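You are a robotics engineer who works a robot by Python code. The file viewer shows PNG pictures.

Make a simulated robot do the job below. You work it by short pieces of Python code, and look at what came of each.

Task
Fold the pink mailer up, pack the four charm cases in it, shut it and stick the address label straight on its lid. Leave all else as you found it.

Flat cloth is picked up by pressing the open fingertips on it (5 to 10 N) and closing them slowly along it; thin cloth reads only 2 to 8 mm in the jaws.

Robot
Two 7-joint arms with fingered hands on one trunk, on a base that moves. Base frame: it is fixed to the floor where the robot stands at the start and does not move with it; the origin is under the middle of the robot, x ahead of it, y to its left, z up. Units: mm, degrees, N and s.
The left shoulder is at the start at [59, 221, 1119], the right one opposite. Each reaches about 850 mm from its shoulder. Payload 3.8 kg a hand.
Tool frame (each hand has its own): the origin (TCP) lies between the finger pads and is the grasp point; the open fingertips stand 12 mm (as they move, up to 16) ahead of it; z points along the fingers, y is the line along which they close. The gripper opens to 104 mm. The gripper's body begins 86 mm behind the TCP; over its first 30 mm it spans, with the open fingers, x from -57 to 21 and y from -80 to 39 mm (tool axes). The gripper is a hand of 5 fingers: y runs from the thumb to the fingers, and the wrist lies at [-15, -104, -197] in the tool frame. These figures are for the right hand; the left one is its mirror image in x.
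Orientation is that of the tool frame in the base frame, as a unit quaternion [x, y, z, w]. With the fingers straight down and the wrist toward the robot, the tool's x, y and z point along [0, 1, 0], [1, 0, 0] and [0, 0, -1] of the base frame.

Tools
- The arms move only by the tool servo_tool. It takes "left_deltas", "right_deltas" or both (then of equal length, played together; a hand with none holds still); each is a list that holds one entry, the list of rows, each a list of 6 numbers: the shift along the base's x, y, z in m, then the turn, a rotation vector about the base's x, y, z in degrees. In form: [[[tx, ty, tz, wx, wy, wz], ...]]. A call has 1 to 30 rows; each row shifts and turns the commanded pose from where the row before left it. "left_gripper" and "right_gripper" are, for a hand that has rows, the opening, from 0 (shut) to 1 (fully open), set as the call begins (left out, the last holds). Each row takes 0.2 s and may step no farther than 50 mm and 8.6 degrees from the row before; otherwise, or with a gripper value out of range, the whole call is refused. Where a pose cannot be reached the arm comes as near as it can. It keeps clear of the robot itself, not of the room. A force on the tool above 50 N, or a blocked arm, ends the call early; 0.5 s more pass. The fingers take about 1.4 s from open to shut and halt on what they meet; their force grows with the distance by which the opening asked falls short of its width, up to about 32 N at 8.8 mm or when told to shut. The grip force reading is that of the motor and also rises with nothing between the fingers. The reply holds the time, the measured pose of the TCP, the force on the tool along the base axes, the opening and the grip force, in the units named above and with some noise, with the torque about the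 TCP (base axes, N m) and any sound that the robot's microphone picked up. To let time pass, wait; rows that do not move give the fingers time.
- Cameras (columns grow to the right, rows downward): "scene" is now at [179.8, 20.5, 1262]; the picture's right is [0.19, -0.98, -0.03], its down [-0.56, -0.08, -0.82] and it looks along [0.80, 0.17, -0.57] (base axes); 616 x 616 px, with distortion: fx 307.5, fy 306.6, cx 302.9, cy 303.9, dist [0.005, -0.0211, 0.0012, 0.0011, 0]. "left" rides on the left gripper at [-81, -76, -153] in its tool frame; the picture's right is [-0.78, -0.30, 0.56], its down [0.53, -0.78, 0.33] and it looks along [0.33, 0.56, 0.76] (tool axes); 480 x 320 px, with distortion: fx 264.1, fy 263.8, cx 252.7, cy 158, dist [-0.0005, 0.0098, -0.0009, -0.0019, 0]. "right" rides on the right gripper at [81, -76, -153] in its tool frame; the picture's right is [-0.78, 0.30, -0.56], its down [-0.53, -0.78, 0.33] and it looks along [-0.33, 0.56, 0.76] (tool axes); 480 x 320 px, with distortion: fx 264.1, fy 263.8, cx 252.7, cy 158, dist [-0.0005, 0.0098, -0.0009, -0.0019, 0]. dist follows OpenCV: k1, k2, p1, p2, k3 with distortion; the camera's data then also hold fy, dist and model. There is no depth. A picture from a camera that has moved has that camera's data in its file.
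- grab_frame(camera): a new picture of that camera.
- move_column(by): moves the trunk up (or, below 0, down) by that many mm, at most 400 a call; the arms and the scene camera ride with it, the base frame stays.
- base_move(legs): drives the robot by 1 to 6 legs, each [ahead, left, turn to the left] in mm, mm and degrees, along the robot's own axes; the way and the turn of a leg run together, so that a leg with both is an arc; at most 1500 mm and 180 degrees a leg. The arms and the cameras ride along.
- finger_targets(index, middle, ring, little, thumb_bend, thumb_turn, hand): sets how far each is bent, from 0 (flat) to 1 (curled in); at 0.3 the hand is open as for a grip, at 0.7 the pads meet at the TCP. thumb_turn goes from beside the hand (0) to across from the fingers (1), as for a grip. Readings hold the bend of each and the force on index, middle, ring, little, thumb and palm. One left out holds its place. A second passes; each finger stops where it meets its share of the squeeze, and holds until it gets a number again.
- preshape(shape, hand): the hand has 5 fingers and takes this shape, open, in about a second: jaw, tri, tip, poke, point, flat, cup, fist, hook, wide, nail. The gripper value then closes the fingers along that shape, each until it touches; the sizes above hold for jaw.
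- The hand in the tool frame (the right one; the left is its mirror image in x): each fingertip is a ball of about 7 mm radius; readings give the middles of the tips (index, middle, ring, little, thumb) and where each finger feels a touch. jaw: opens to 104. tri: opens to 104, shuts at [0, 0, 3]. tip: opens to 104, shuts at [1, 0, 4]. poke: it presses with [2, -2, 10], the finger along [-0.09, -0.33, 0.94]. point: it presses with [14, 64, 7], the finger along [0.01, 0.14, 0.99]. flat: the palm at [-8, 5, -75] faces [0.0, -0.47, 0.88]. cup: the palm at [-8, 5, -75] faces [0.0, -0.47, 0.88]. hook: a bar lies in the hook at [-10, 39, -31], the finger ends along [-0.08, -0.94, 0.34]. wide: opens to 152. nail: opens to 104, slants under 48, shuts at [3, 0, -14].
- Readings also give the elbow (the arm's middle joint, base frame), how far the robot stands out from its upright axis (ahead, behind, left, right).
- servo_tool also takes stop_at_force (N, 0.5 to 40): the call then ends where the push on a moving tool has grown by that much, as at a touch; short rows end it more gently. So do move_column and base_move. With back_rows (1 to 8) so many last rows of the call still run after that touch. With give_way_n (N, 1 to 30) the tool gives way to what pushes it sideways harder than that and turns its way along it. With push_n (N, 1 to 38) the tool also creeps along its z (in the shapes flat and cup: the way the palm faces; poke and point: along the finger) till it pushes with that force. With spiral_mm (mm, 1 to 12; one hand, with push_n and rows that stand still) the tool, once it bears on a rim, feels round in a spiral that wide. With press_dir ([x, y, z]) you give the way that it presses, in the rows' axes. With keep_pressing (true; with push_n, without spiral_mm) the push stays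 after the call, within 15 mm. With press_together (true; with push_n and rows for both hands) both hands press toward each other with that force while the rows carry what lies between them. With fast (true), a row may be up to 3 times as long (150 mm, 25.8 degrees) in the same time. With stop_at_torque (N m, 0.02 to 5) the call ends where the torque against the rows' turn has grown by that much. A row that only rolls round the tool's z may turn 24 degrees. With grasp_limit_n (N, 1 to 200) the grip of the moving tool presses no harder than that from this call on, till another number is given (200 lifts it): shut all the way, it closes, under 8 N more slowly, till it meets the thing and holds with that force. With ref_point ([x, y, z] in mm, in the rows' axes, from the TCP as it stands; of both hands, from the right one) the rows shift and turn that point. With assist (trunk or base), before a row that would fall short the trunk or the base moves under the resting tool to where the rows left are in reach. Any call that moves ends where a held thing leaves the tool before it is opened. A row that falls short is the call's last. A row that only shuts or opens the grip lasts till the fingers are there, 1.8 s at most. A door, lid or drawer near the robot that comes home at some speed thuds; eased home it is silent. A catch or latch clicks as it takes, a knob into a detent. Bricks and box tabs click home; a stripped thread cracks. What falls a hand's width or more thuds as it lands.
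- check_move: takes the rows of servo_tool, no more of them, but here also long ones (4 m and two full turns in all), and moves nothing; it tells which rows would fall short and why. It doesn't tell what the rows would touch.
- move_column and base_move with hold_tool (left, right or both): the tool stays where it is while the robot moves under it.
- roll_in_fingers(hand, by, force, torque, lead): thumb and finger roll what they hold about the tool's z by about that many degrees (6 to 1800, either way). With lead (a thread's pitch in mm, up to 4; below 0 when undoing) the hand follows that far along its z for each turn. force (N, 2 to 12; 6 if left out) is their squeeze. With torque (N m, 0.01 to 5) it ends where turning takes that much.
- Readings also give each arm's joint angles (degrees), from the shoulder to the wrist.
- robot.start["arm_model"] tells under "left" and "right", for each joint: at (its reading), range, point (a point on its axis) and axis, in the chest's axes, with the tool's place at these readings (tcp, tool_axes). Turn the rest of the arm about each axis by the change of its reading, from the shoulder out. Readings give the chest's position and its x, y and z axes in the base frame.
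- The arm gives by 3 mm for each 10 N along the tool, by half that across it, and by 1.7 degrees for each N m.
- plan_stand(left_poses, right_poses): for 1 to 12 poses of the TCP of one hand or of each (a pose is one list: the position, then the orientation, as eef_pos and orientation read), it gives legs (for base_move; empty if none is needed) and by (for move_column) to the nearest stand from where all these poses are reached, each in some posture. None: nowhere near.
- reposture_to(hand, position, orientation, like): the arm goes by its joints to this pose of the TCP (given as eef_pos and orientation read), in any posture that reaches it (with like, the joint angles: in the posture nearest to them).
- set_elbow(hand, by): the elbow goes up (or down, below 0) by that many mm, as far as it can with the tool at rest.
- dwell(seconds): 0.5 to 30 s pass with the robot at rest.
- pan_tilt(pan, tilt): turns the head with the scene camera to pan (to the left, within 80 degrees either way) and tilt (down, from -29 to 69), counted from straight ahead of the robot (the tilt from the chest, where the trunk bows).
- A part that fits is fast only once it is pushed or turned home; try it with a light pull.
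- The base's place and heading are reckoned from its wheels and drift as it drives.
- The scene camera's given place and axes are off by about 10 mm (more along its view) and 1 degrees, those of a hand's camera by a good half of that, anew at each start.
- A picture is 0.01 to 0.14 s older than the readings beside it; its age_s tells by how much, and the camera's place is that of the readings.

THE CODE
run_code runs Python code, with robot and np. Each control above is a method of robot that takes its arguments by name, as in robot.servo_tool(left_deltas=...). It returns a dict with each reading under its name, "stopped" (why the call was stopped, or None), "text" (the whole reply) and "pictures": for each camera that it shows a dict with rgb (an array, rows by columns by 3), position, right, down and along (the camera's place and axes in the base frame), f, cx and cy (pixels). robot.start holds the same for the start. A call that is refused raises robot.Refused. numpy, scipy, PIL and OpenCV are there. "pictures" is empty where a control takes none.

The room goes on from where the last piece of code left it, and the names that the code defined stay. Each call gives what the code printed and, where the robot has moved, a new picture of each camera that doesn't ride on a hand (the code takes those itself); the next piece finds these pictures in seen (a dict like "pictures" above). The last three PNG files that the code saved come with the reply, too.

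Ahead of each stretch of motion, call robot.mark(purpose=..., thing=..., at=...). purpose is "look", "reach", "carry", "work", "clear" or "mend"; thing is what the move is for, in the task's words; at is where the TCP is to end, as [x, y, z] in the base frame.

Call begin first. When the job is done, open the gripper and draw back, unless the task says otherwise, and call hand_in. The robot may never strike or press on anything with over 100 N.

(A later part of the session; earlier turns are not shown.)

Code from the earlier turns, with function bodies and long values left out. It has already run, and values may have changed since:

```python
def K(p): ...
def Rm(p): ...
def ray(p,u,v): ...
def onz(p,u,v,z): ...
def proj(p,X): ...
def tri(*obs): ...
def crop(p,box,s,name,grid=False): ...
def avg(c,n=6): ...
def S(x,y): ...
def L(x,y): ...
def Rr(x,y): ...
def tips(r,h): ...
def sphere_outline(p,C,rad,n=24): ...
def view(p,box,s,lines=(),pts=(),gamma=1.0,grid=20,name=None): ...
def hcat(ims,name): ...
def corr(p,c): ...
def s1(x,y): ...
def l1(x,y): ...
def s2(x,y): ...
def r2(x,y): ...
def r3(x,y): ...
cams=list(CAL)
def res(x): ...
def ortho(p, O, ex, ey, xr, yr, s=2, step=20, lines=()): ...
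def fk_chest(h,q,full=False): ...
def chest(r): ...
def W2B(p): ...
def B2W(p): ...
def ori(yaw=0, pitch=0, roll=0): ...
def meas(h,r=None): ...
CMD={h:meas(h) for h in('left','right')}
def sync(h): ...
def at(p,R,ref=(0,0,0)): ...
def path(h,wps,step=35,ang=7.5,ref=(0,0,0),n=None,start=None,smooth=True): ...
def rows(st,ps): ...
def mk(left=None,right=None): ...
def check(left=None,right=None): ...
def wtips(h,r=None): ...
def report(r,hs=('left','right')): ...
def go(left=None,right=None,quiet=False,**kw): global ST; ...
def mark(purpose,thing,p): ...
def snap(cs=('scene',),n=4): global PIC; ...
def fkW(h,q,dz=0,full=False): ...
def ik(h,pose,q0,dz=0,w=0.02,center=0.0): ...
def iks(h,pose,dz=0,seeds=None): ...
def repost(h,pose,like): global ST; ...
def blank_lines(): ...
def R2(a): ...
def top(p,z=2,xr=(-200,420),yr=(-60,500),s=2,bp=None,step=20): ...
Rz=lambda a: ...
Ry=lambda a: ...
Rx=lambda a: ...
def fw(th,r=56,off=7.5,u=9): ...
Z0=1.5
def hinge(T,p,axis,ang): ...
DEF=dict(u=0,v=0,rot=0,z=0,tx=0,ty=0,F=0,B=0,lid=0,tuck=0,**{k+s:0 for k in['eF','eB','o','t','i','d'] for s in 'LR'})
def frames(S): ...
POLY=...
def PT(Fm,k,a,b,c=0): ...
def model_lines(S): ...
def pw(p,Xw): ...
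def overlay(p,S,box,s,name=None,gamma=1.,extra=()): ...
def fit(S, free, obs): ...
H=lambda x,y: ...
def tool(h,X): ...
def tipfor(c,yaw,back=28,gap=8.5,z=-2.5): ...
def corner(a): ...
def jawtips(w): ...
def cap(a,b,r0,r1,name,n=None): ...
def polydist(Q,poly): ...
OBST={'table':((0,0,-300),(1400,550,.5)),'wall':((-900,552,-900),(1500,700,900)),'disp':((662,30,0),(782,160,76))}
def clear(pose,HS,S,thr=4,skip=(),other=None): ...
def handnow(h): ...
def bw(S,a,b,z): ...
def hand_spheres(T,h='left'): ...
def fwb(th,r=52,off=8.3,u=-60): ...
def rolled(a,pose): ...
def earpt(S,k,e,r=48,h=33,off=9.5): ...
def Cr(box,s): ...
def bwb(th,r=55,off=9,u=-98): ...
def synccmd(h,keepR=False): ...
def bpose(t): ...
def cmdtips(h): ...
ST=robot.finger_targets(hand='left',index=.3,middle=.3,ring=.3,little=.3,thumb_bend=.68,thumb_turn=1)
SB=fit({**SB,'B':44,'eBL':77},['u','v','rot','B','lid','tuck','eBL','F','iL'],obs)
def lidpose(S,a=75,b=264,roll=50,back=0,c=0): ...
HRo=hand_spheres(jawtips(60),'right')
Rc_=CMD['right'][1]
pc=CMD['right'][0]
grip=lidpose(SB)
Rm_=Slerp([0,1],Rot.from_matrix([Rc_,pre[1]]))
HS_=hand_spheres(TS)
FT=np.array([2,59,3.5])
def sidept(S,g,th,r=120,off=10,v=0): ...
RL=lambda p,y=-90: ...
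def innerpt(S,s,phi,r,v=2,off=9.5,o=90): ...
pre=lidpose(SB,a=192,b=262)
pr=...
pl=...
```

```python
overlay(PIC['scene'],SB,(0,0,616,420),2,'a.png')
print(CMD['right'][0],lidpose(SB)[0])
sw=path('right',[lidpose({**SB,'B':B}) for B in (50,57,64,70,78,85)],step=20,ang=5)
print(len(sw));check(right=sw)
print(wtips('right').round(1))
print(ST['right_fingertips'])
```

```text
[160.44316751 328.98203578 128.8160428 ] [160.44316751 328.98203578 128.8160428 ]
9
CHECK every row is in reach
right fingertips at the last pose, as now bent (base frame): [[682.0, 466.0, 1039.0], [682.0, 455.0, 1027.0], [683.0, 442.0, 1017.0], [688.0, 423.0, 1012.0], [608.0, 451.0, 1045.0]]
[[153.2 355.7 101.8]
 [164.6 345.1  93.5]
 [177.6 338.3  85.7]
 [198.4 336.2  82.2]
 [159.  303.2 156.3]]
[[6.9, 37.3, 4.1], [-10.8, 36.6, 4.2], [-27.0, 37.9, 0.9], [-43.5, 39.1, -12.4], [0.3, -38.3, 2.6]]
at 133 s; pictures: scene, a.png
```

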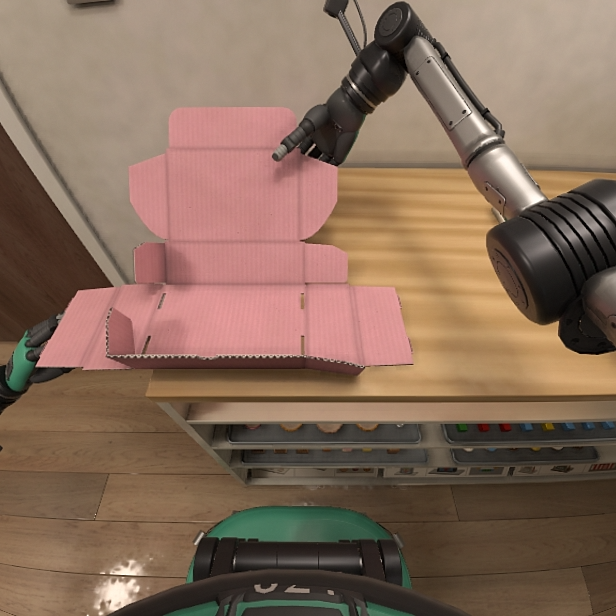

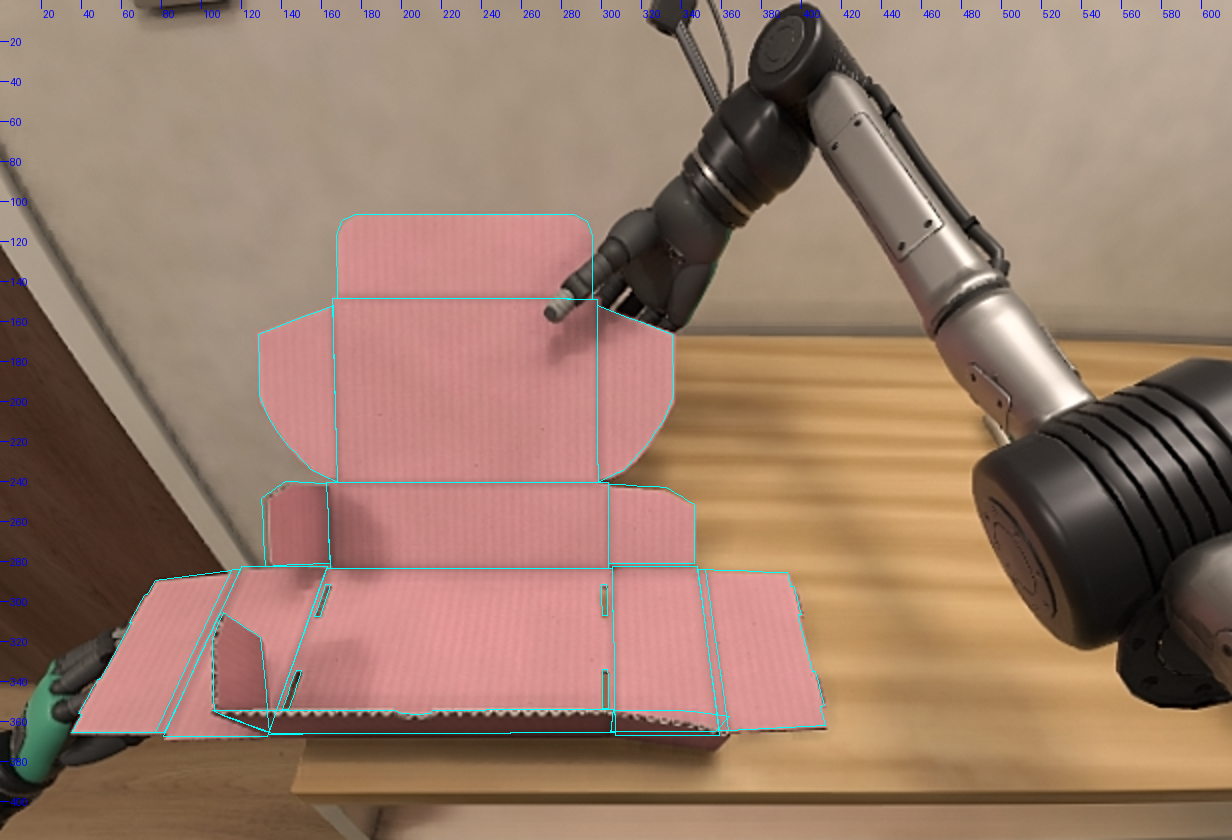

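```python
mark('work','pink mailer: back wall and lid',lidpose({**SB,'B':70})[0])
r=go(right=[CMD['right']],right_gripper=0,grasp_limit_n=20)
print(wtips('right').round(1),ST['right_fingertips'])
snap(('scene','right'))
overlay(PIC['scene'],SB,(0,80,460,400),2,'a.png')
overlay(PIC['right'],SB,(0,0,480,320),2,'c.png')
```

```text
t 135.7 stopped: None
  > left_mean force: [0.06, -0.04, -0.12]
  > right_mean force: [0.16, 0.12, 0.16]
  > right_touch: [[3.0, -4.1, 2.5], [-10.9, -3.2, 2.1], [-28.5, -3.0, 0.1], [-43.0, -3.4, -11.3], [-1.2, -6.8, 2.3]]
  > right joints allow a turn about the tool's z of: [10.0, -80.0]
right W [161.  329.4 128.2] err [ 0.6  0.5 -0.6] [-0.2 -0.1  0. ] F [-0.2 -0.3  0.3] w 0.0 ff [11.0, 1.3, 1.8, 0.4, 14.6, 0.1] q [ 83   3 -33  42  70 -93  61]
[[155.6 330.6 127.4]
 [166.7 324.3 119.7]
 [178.2 314.  111.5]
 [198.2 313.1 109.8]
 [159.5 320.5 136.3]] [[3.8, 1.4, 3.9], [-10.9, 3.0, 1.8], [-28.4, 2.4, 1.6], [-42.7, 3.0, -12.5], [-0.1, -12.0, 2.1]]
at 136 s; pictures: scene, a.png, c.png
```

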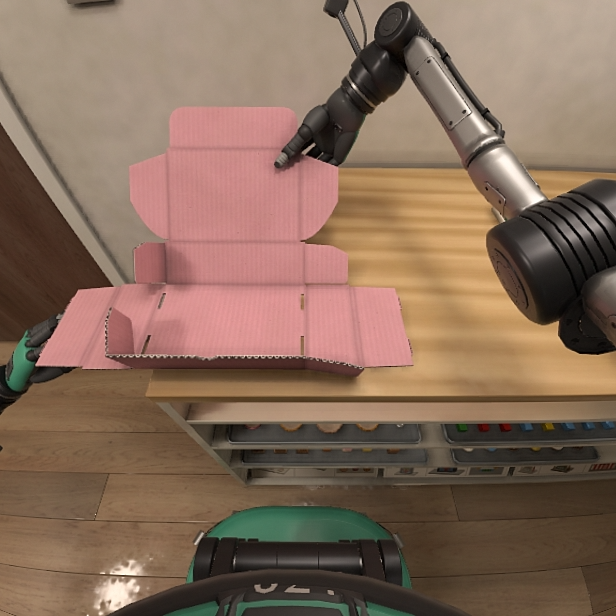

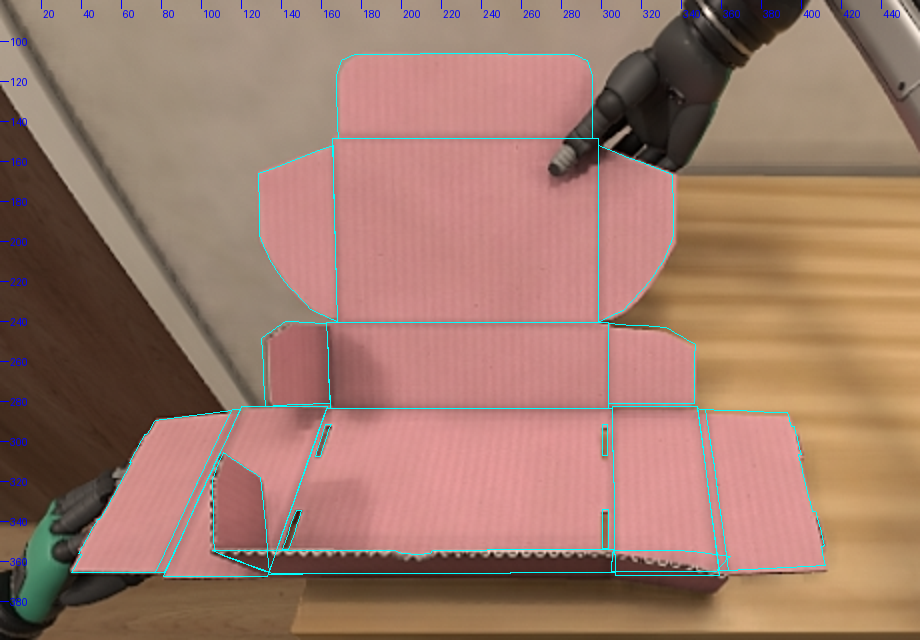

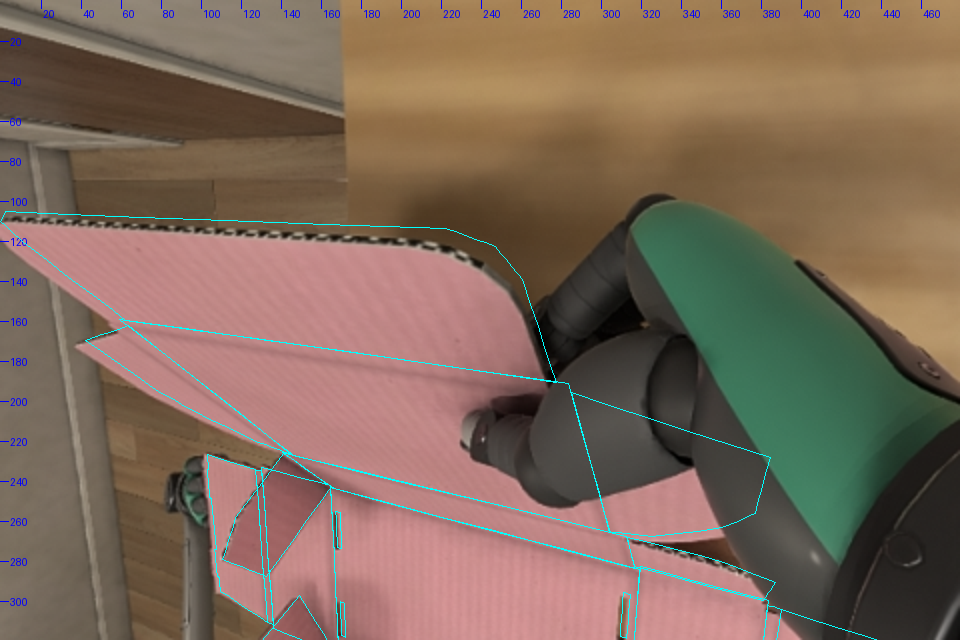

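```python
sw=path('right',[lidpose({**SB,'B':B}) for B in (50,57,64,70,75)],step=16,ang=4)
lf=path('left',[at(sidept(SB,-1,-7,124,v=20),RL(74,-62),FT)],n=len(sw))
print(len(sw),(lf[-1][0]-CMD['left'][0]).round())
r=go(left=lf,right=sw)
snap(('scene','left','right'))
S1={**SB,'B':75}
overlay(PIC['scene'],S1,(0,20,460,400),2,'a.png')
overlay(PIC['left'],S1,(0,0,480,320),2,'b.png')
overlay(PIC['right'],S1,(0,0,480,320),2,'c.png')
```

```text
8 [-3. -0. 17.]
t 137.9 stopped: None
  > right_touch: [[8.5, -1.1, 4.3], [-10.0, -3.0, 1.5], [-27.8, -3.8, 0.1], -, [0.6, -4.9, 1.7]]
  > left joints allow a turn about the tool's z of: [50.0, -120.0]
  > right joints allow a turn about the tool's z of: [120.0, -150.0]
left W [-167.4  118.9  -78.4] err [-1.  -0.8  0.9] [-0.3  0.2 -0.4] F [ 0.7  0.7 -0.9] w 54.1 ff [0.1, 0.1, 0.0, 0.1, 0.0, 0.0] q [  10   34   13   52  144 -101 -111]
right W [162.8 239.2 184.6] err [ 1.5 -0.9 -0.3] [ 0.1 -0.2 -0.2] F [-0.4  0.2  0.8] w 0.0 ff [12.4, 3.1, 2.1, 0.2, 17.8, 0.0] q [ 63  22 -34 104  60 -83  76]
at 138 s; pictures: scene, a.png, b.png, c.png
```

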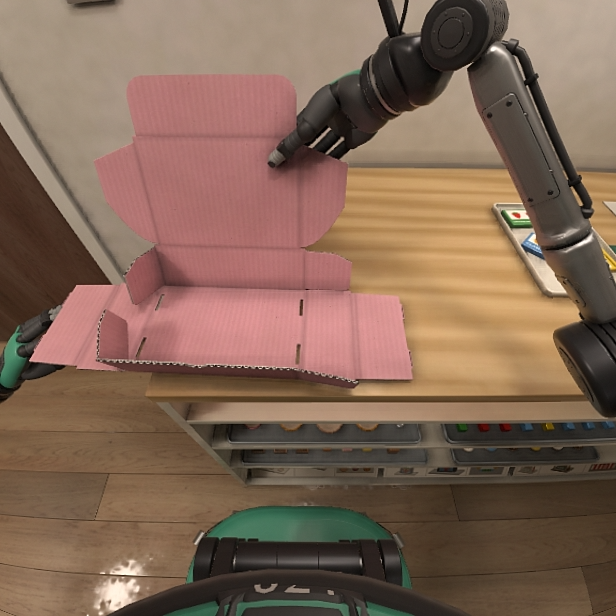

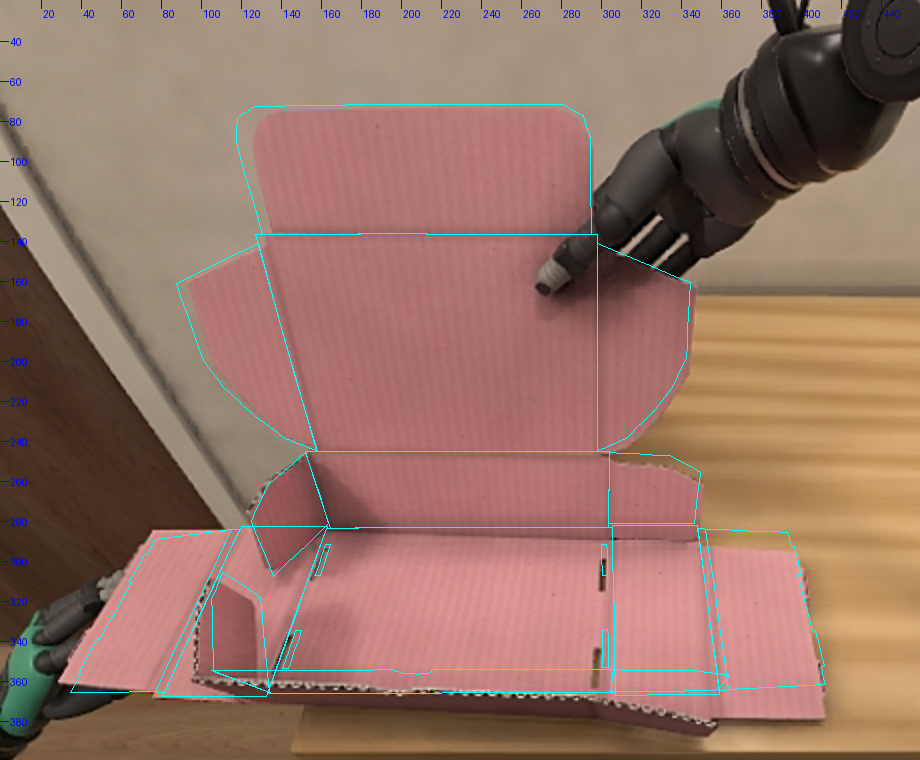

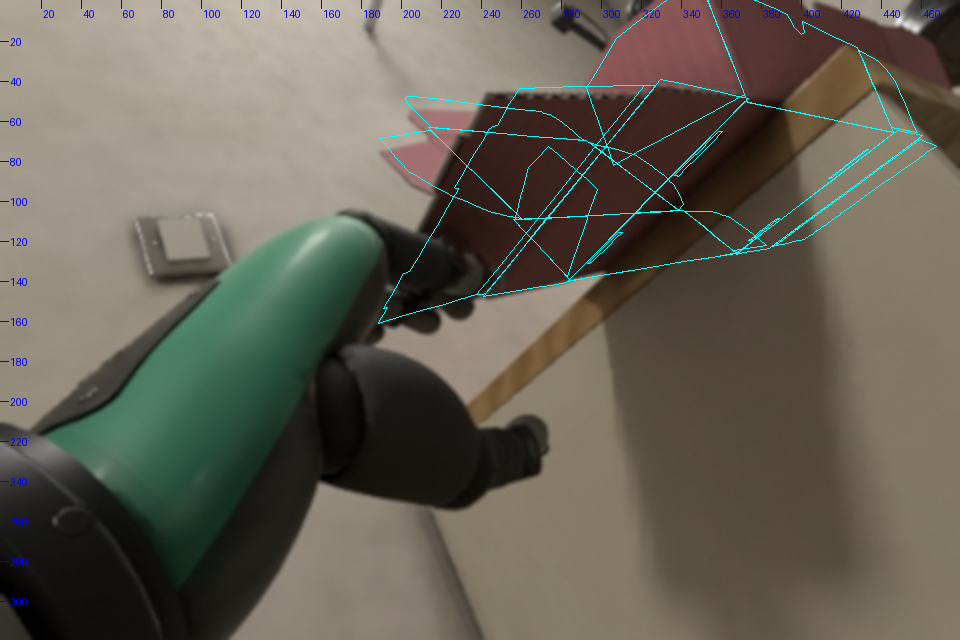

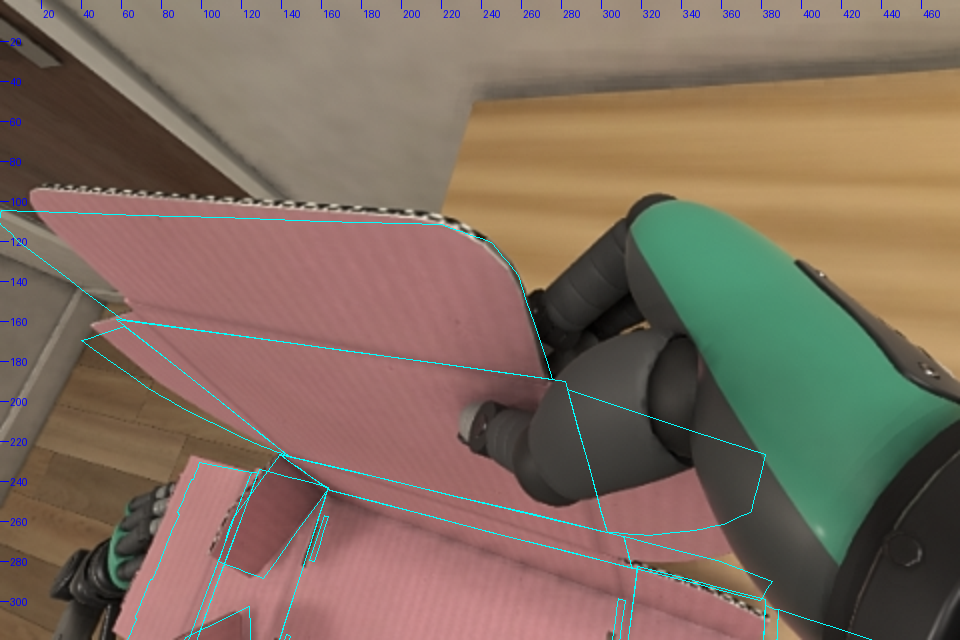

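```python
view(PIC['scene'],(20,230,240,400),5,name='a.png')
view(PIC['scene'],(220,230,440,400),5,name='b.png')
view(PIC['scene'],(80,60,360,260),4,name='c.png')
print({k:np.array(v).tolist() for k,v in POLY.items() if k in('iL','eBL','eFL','dL','tuck','lid','oL','eBR')})
```

```text
{'lid': [[-104.0, 141.5], [-104.0, 285.0], [104.0, 285.0], [104.0, 141.5]], 'tuck': [[-100, 285], [-100, 333], [-96, 344], [-85, 349], [85, 349], [96, 344], [100, 333], [100, 285]], 'eFL': [[-112.5, -77.0], [-182.0, -77.0], [-182.0, -124.0], [-158.0, -138.0], [-112.5, -140.5]], 'eBL': [[-112.5, 77.0], [-182.0, 77.0], [-182.0, 124.0], [-158.0, 138.0], [-112.5, 140.5]], 'oL': [[-115.5, -75.0], [-185.0, -75.0], [-185.0, 75.0], [-115.5, 75.0]], 'iL': [[-191.5, -71.5], [-257.5, -68.0], [-257.5, -54.0], [-260.0, -53.0], [-260.0, -26.0], [-257.5, -25.0], [-257.5, 25.0], [-260.0, 26.0], [-260.0, 53.0], [-257.5, 54.0], [-257.5, 68.0], [-191.5, 71.5]], 'dL': [[-104, 280], [-163, 258], [-164, 210], [-156, 190], [-145, 174], [-125, 152], [-104, 142]], 'eBR': [[112.5, 77.0], [182.0, 77.0], [182.0, 124.0], [158.0, 138.0], [112.5, 140.5]]}
at 138 s; pictures: a.png, b.png, c.png
```

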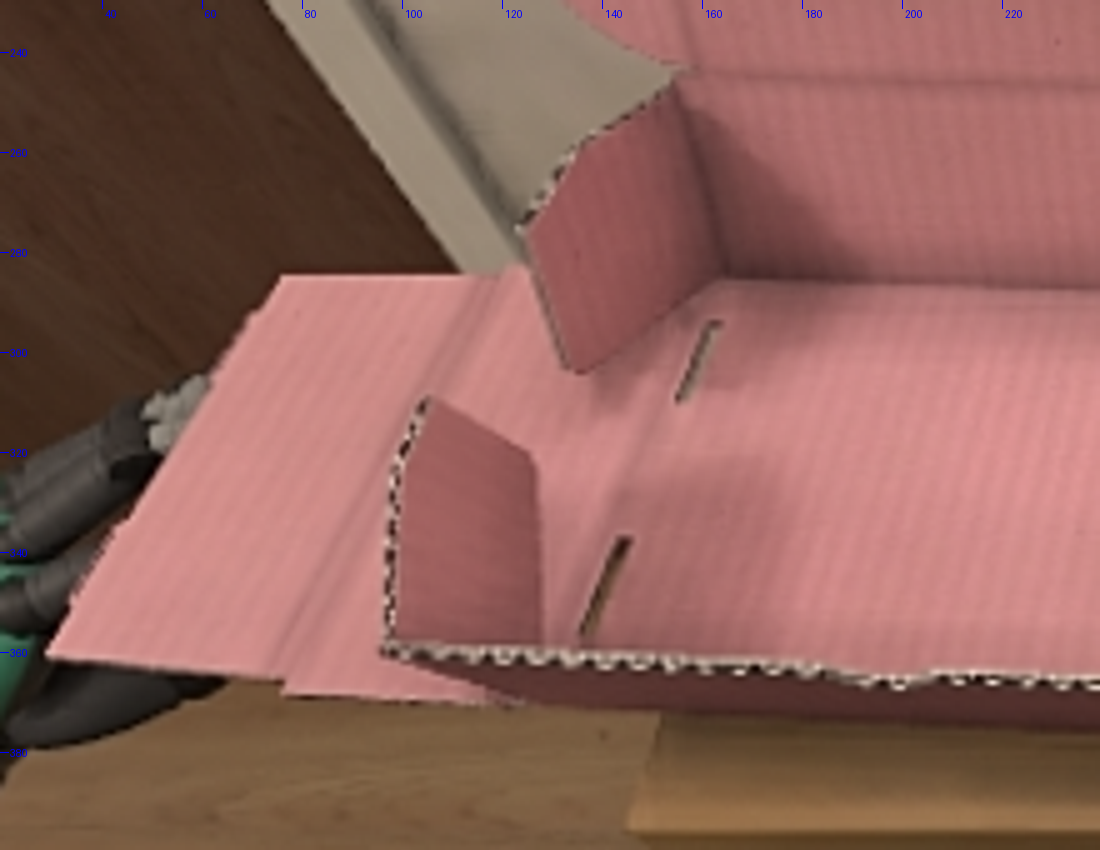

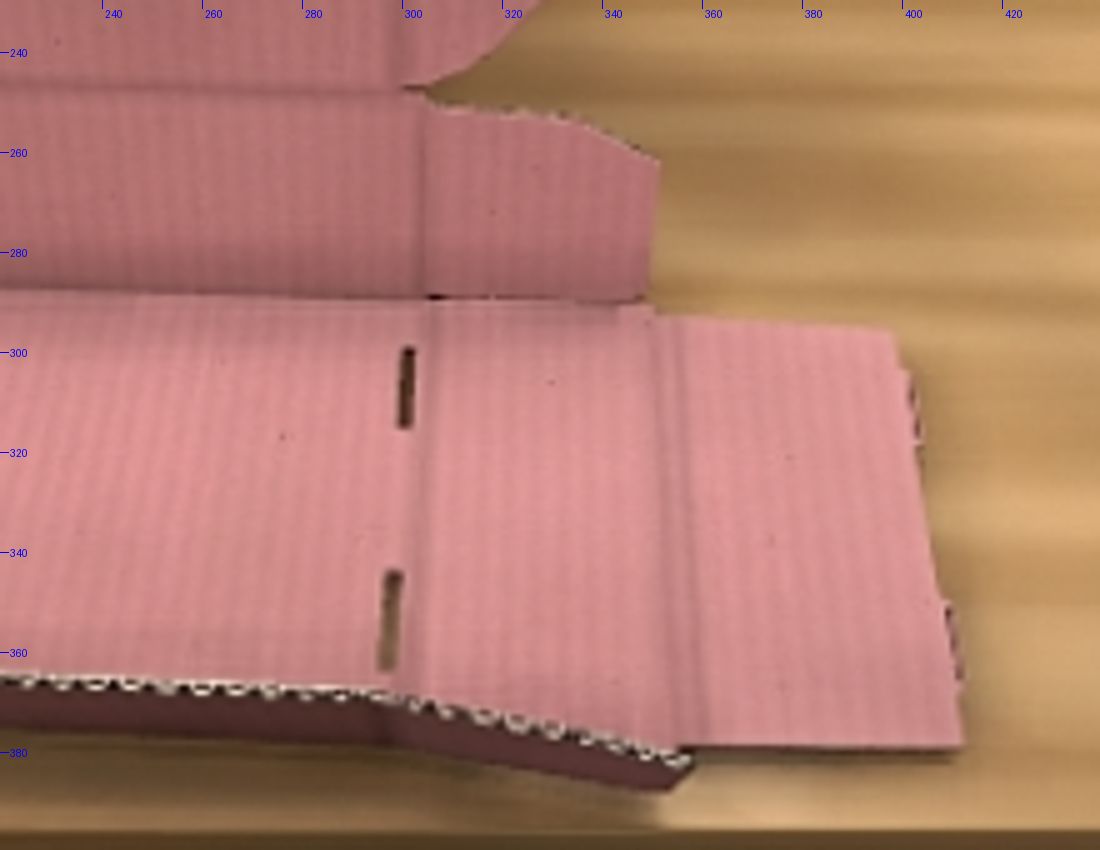

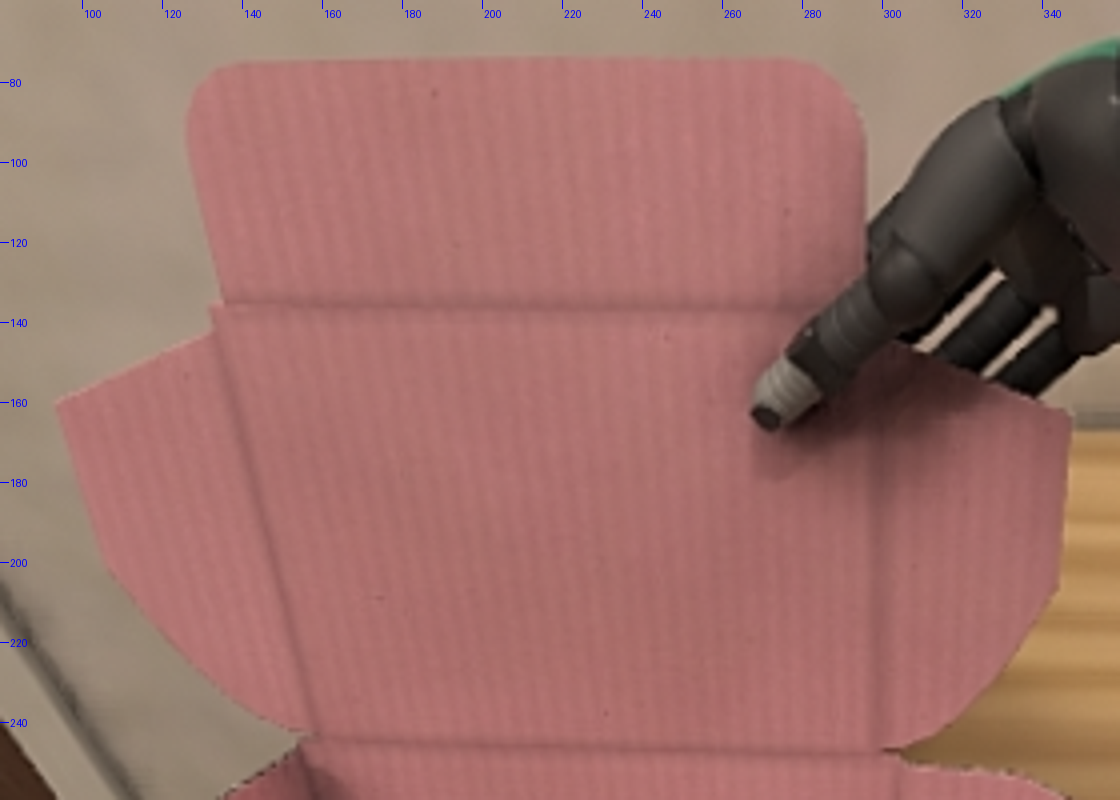

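```python
p=PIC['scene'];A=Cr((20,230,240,400),5);Bc=Cr((220,230,440,400),5);Cc=Cr((80,60,360,260),4)
obs=[(p,'floor',-109,55,*A(717,321)),(p,'floor',-109,24,*A(681,401)),(p,'floor',-109,-24,*A(626,537)),(p,'floor',-109,-55,*A(584,637)),
(p,'floor',109,55,*Bc(409,347)),(p,'floor',109,24,*Bc(404,429)),(p,'floor',109,-24,*Bc(395,570)),(p,'floor',109,-55,*Bc(386,671)),
(p,'iR',257.5,68,*Bc(893,330)),(p,'iR',257.5,-68,*Bc(963,745)),(p,'iL',-257.5,68,*A(281,275)),(p,'iL',-257.5,-68,*A(47,656)),(p,'oL',-185,-75,*A(283,694)),
(p,'F',-112.5,-142.5,*A(384,652)),(p,'F',112.5,-142.5,*Bc(392,697)),(p,'eFL',-182,-124,*A(429,398)),(p,'eFL',-182,-77,*A(536,463)),
(p,'eBL',-182,77,*A(572,373)),(p,'eBL',-182,124,*A(521,232)),(p,'B',-104,141.5,*Cc(312,738)),(p,'B',104,141.5,*Cc(882,752)),
(p,'lid',-104,285,*Cc(212,305)),(p,'dL',-163,258,*Cc(55,403)),(p,'dR',163,258,*Cc(1072,412)),(p,'eBR',182,124,*Bc(660,162))]
S1=fit({**SB,'B':70},['u','v','rot','z','tx','ty','F','B','lid','eFL','eBL','iL','oL','oR'],obs)
S2=fit({**SB,'B':70},['u','v','rot','F','B','lid','eFL','eBL','iL'],obs)
overlay(PIC['scene'],S1,(0,20,460,400),2,'a.png')
overlay(PIC['left'],S1,(0,0,480,320),2,'b.png')
overlay(PIC['right'],S1,(0,0,480,320),2,'c.png')
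T=frames(S1)['lid'];print('grip in lid',((wtips('right')-T[:3,3])@T[:3,:3]).round(1))
```

```text
rms 0.58 {'u': 84.1, 'v': 102.1, 'rot': -2.8, 'z': 1.8, 'tx': 1.4, 'ty': -0.8, 'F': 75.2, 'B': 68.2, 'lid': 0.8, 'eFL': 73.6, 'eBL': 79.3, 'iL': -1.8, 'oL': 0.9, 'oR': 0.1}
rms 1.1 {'u': 84.0, 'v': 103.7, 'rot': -2.2, 'F': 72.6, 'B': 68.9, 'lid': 2.6, 'eFL': 74.2, 'eBL': 78.1, 'iL': -1.7}
grip in lid [[ 66.9 266.7  -5.9]
 [ 79.7 253.8  -5.7]
 [ 92.3 241.6  -6. ]
 [111.1 241.2  -6.2]
 [ 72.9 262.3   6.8]]
at 138 s; pictures: a.png, b.png, c.png
```

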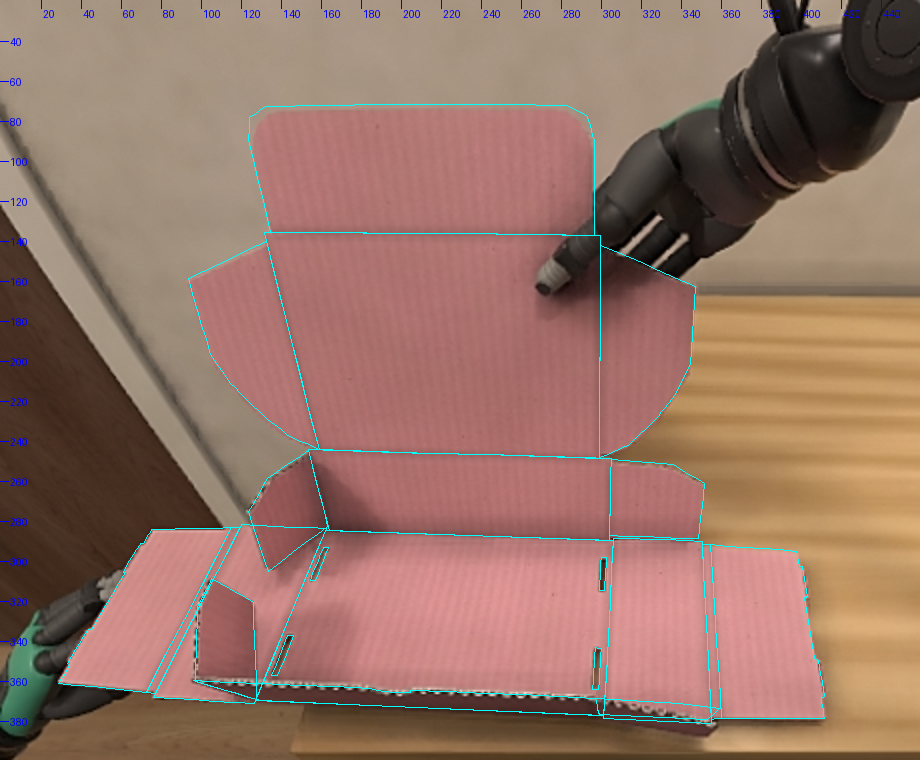

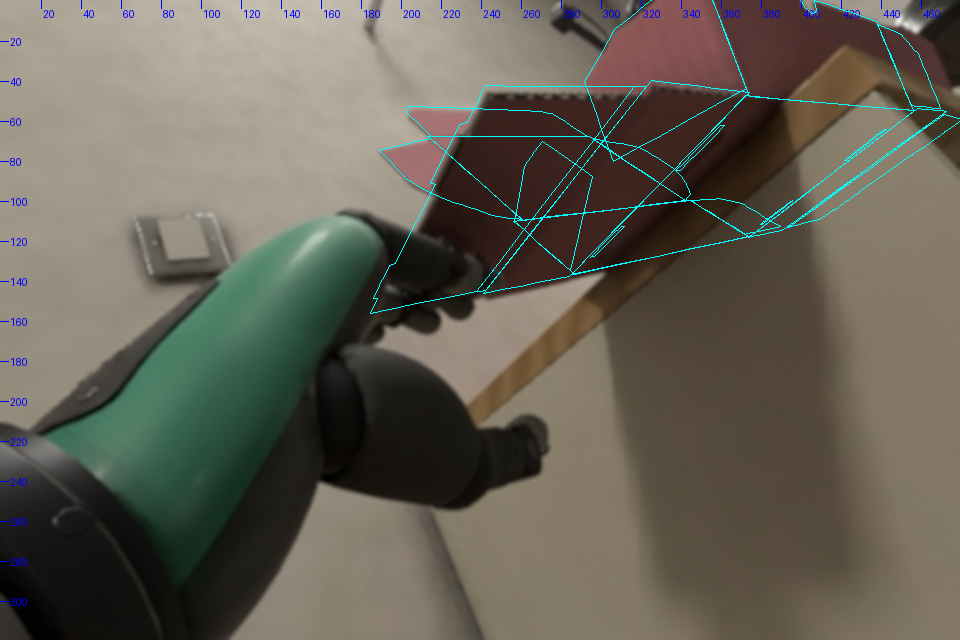

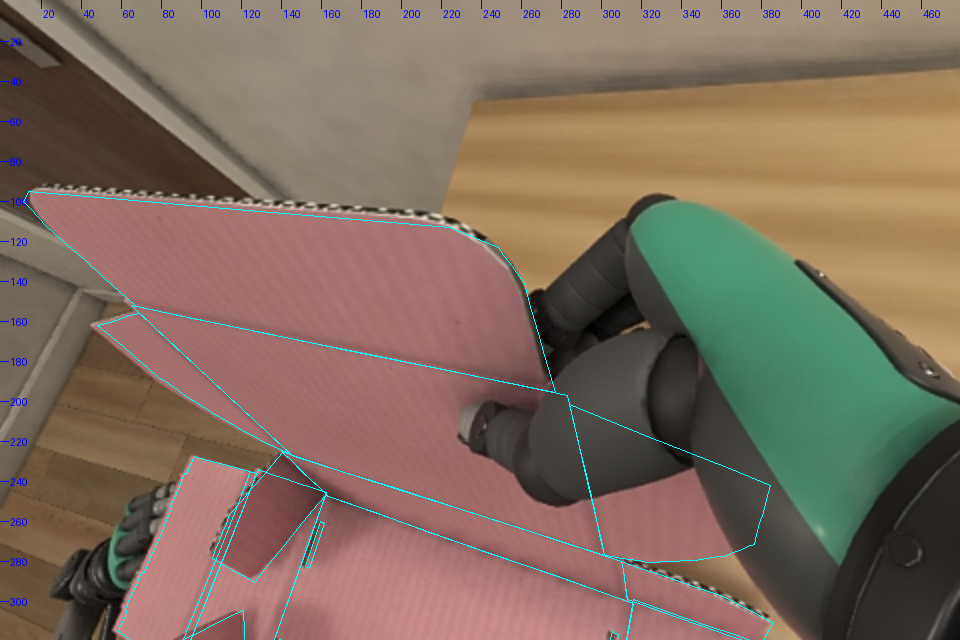

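```python
SB={**S1,'z':0,'tx':0,'ty':0,'oL':0,'oR':0,'iL':-2}
G0=CMD['right'];T1=frames(S1)['lid'];Grel=(T1[:3,:3].T@(G0[0]-T1[:3,3]),T1[:3,:3].T@G0[1])
def rpose(S,dz=0,extra=0):
    T=frames(S)['lid'];p=T[:3,3]+T[:3,:3]@Grel[0]+[0,0,dz];R=T[:3,:3]@Rx(extra)@Grel[1];return p,R
rt=path('right',[rpose({**SB,'B':75},1,1.5),rpose({**SB,'B':80},-1.5,3)],n=4)
print(G0[0].round(1),[x[0].round(1) for x in rt])
ph1=[(0,124,74,-63,20),(15,122,73,-66,19),(30,120,72,-70,16),(45,120,71,-75,12),(60,120,70,-80,7),(75,120,69,-85,3),(89,120,68,-88,2)]
LP=lambda S,th,r,pi,yw,v:at(sidept(S,-1,th,r,v=v),RL(pi,yw),FT)
l1=path('left',[LP(SB,-1,124,74,-63,20)],n=4)
l2=path('left',[LP(SB,*x) for x in ph1[1:3]],start=l1[-1],step=14)
for x in ph1: print(x,clear(LP(SB,*x),HS_,{**SB,'B':80,'oL':x[0],'iL':0},skip=('iL',)))
r=go(left=l1+l2,right=rt)
snap(('scene','left','right'))
S1={**SB,'B':80,'oL':30,'iL':0}
overlay(PIC['scene'],S1,(0,20,460,400),2,'a.png')
overlay(PIC['left'],S1,(0,0,480,320),2,'b.png')
overlay(PIC['right'],S1,(0,0,480,320),2,'c.png')
```

```text
[161.3 240.  184.9] [array([162.5, 231.8, 185.9]), array([163. , 223.4, 186.8]), array([162.9, 215.1, 187.5]), array([162.2, 206.6, 188.1])]
(0, 124, 74, -63, 20) {}
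(15, 122, 73, -66, 19) {}
(30, 120, 72, -70, 16) {}
(45, 120, 71, -75, 12) {}
(60, 120, 70, -80, 7) {}
(75, 120, 69, -85, 3) {}
(89, 120, 68, -88, 2) {}
t 140.1 stopped: None
  > left_touch: [[-9.4, 64.9, 6.4], -, -, -, -]
  > right_touch: [[9.8, 0.6, 4.3], [-10.2, -3.0, 2.6], [-26.6, -5.2, 0.3], -, [0.6, -3.6, 2.9]]
  > left joints allow a turn about the tool's z of: [30.0, -110.0]
  > right joints allow a turn about the tool's z of: [140.0, -220.0]
left W [-158.8  120.5   -0.5] err [ 0.5 -0.2  1.7] [-0.   0.2 -0.2] F [-0.9  0.4 -1.7] w 53.7 ff [1.5, 0.0, 0.0, 0.1, 0.1, 0.1] q [  11   40   12   64  146 -101  -98]
right W [163.9 208.5 189.3] err [1.7 1.8 1.2] [-0.   0.   0.1] F [0.8 0.6 0.3] w 0.0 ff [15.8, 3.2, 1.5, 0.0, 20.6, 0.0] q [ 56  27 -33 118  52 -76  76]
at 140 s; pictures: scene, a.png, b.png, c.png
```

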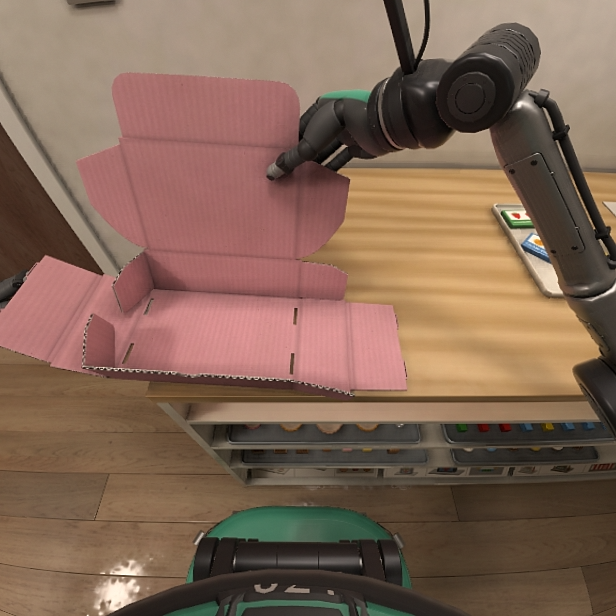

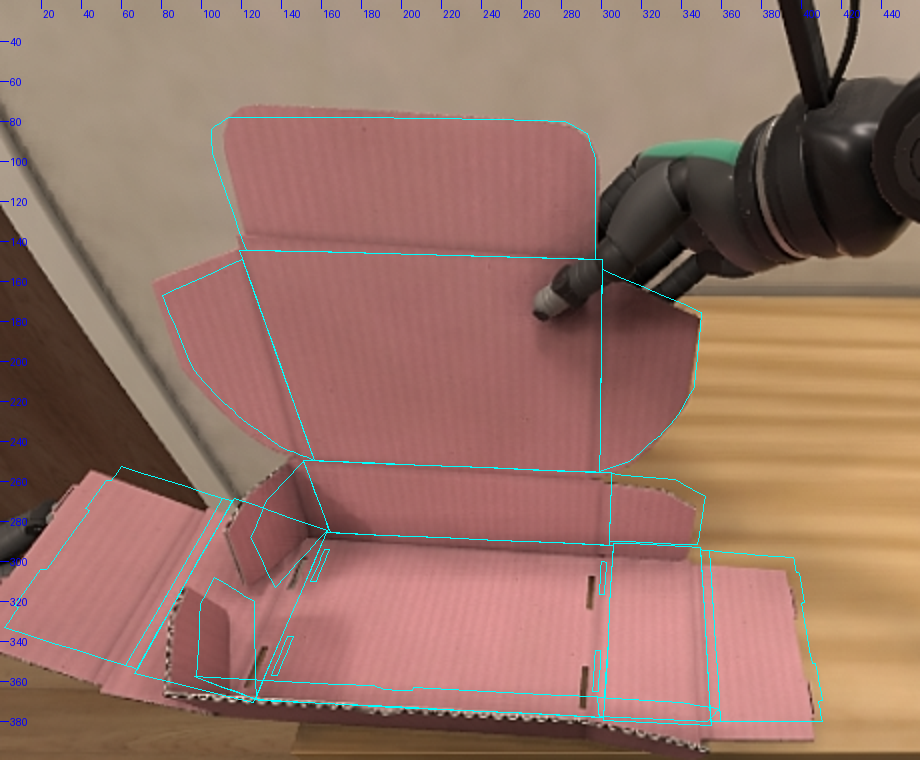

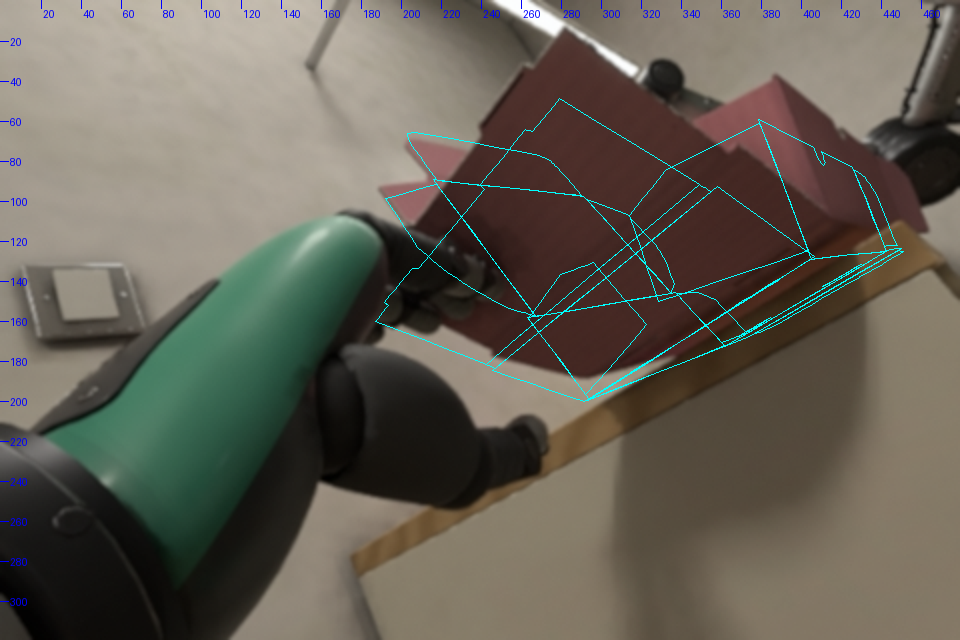

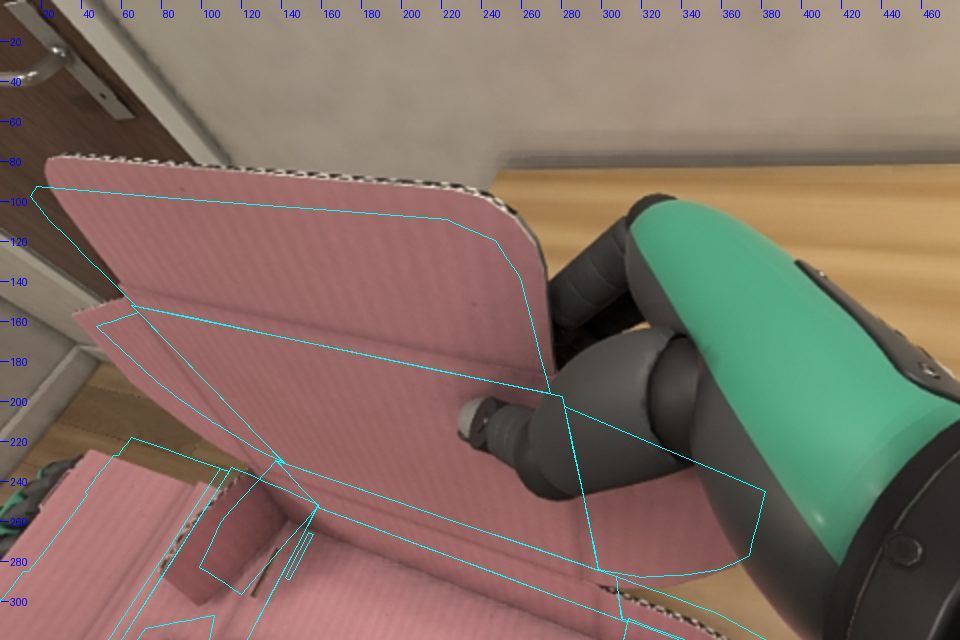

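```python
view(PIC['scene'],(0,230,220,410),5,name='a.png')
view(PIC['scene'],(220,230,440,410),5,name='b.png')
view(PIC['scene'],(70,60,360,270),4,name='c.png')
```

```text
at 140 s; pictures: a.png, b.png, c.png
```

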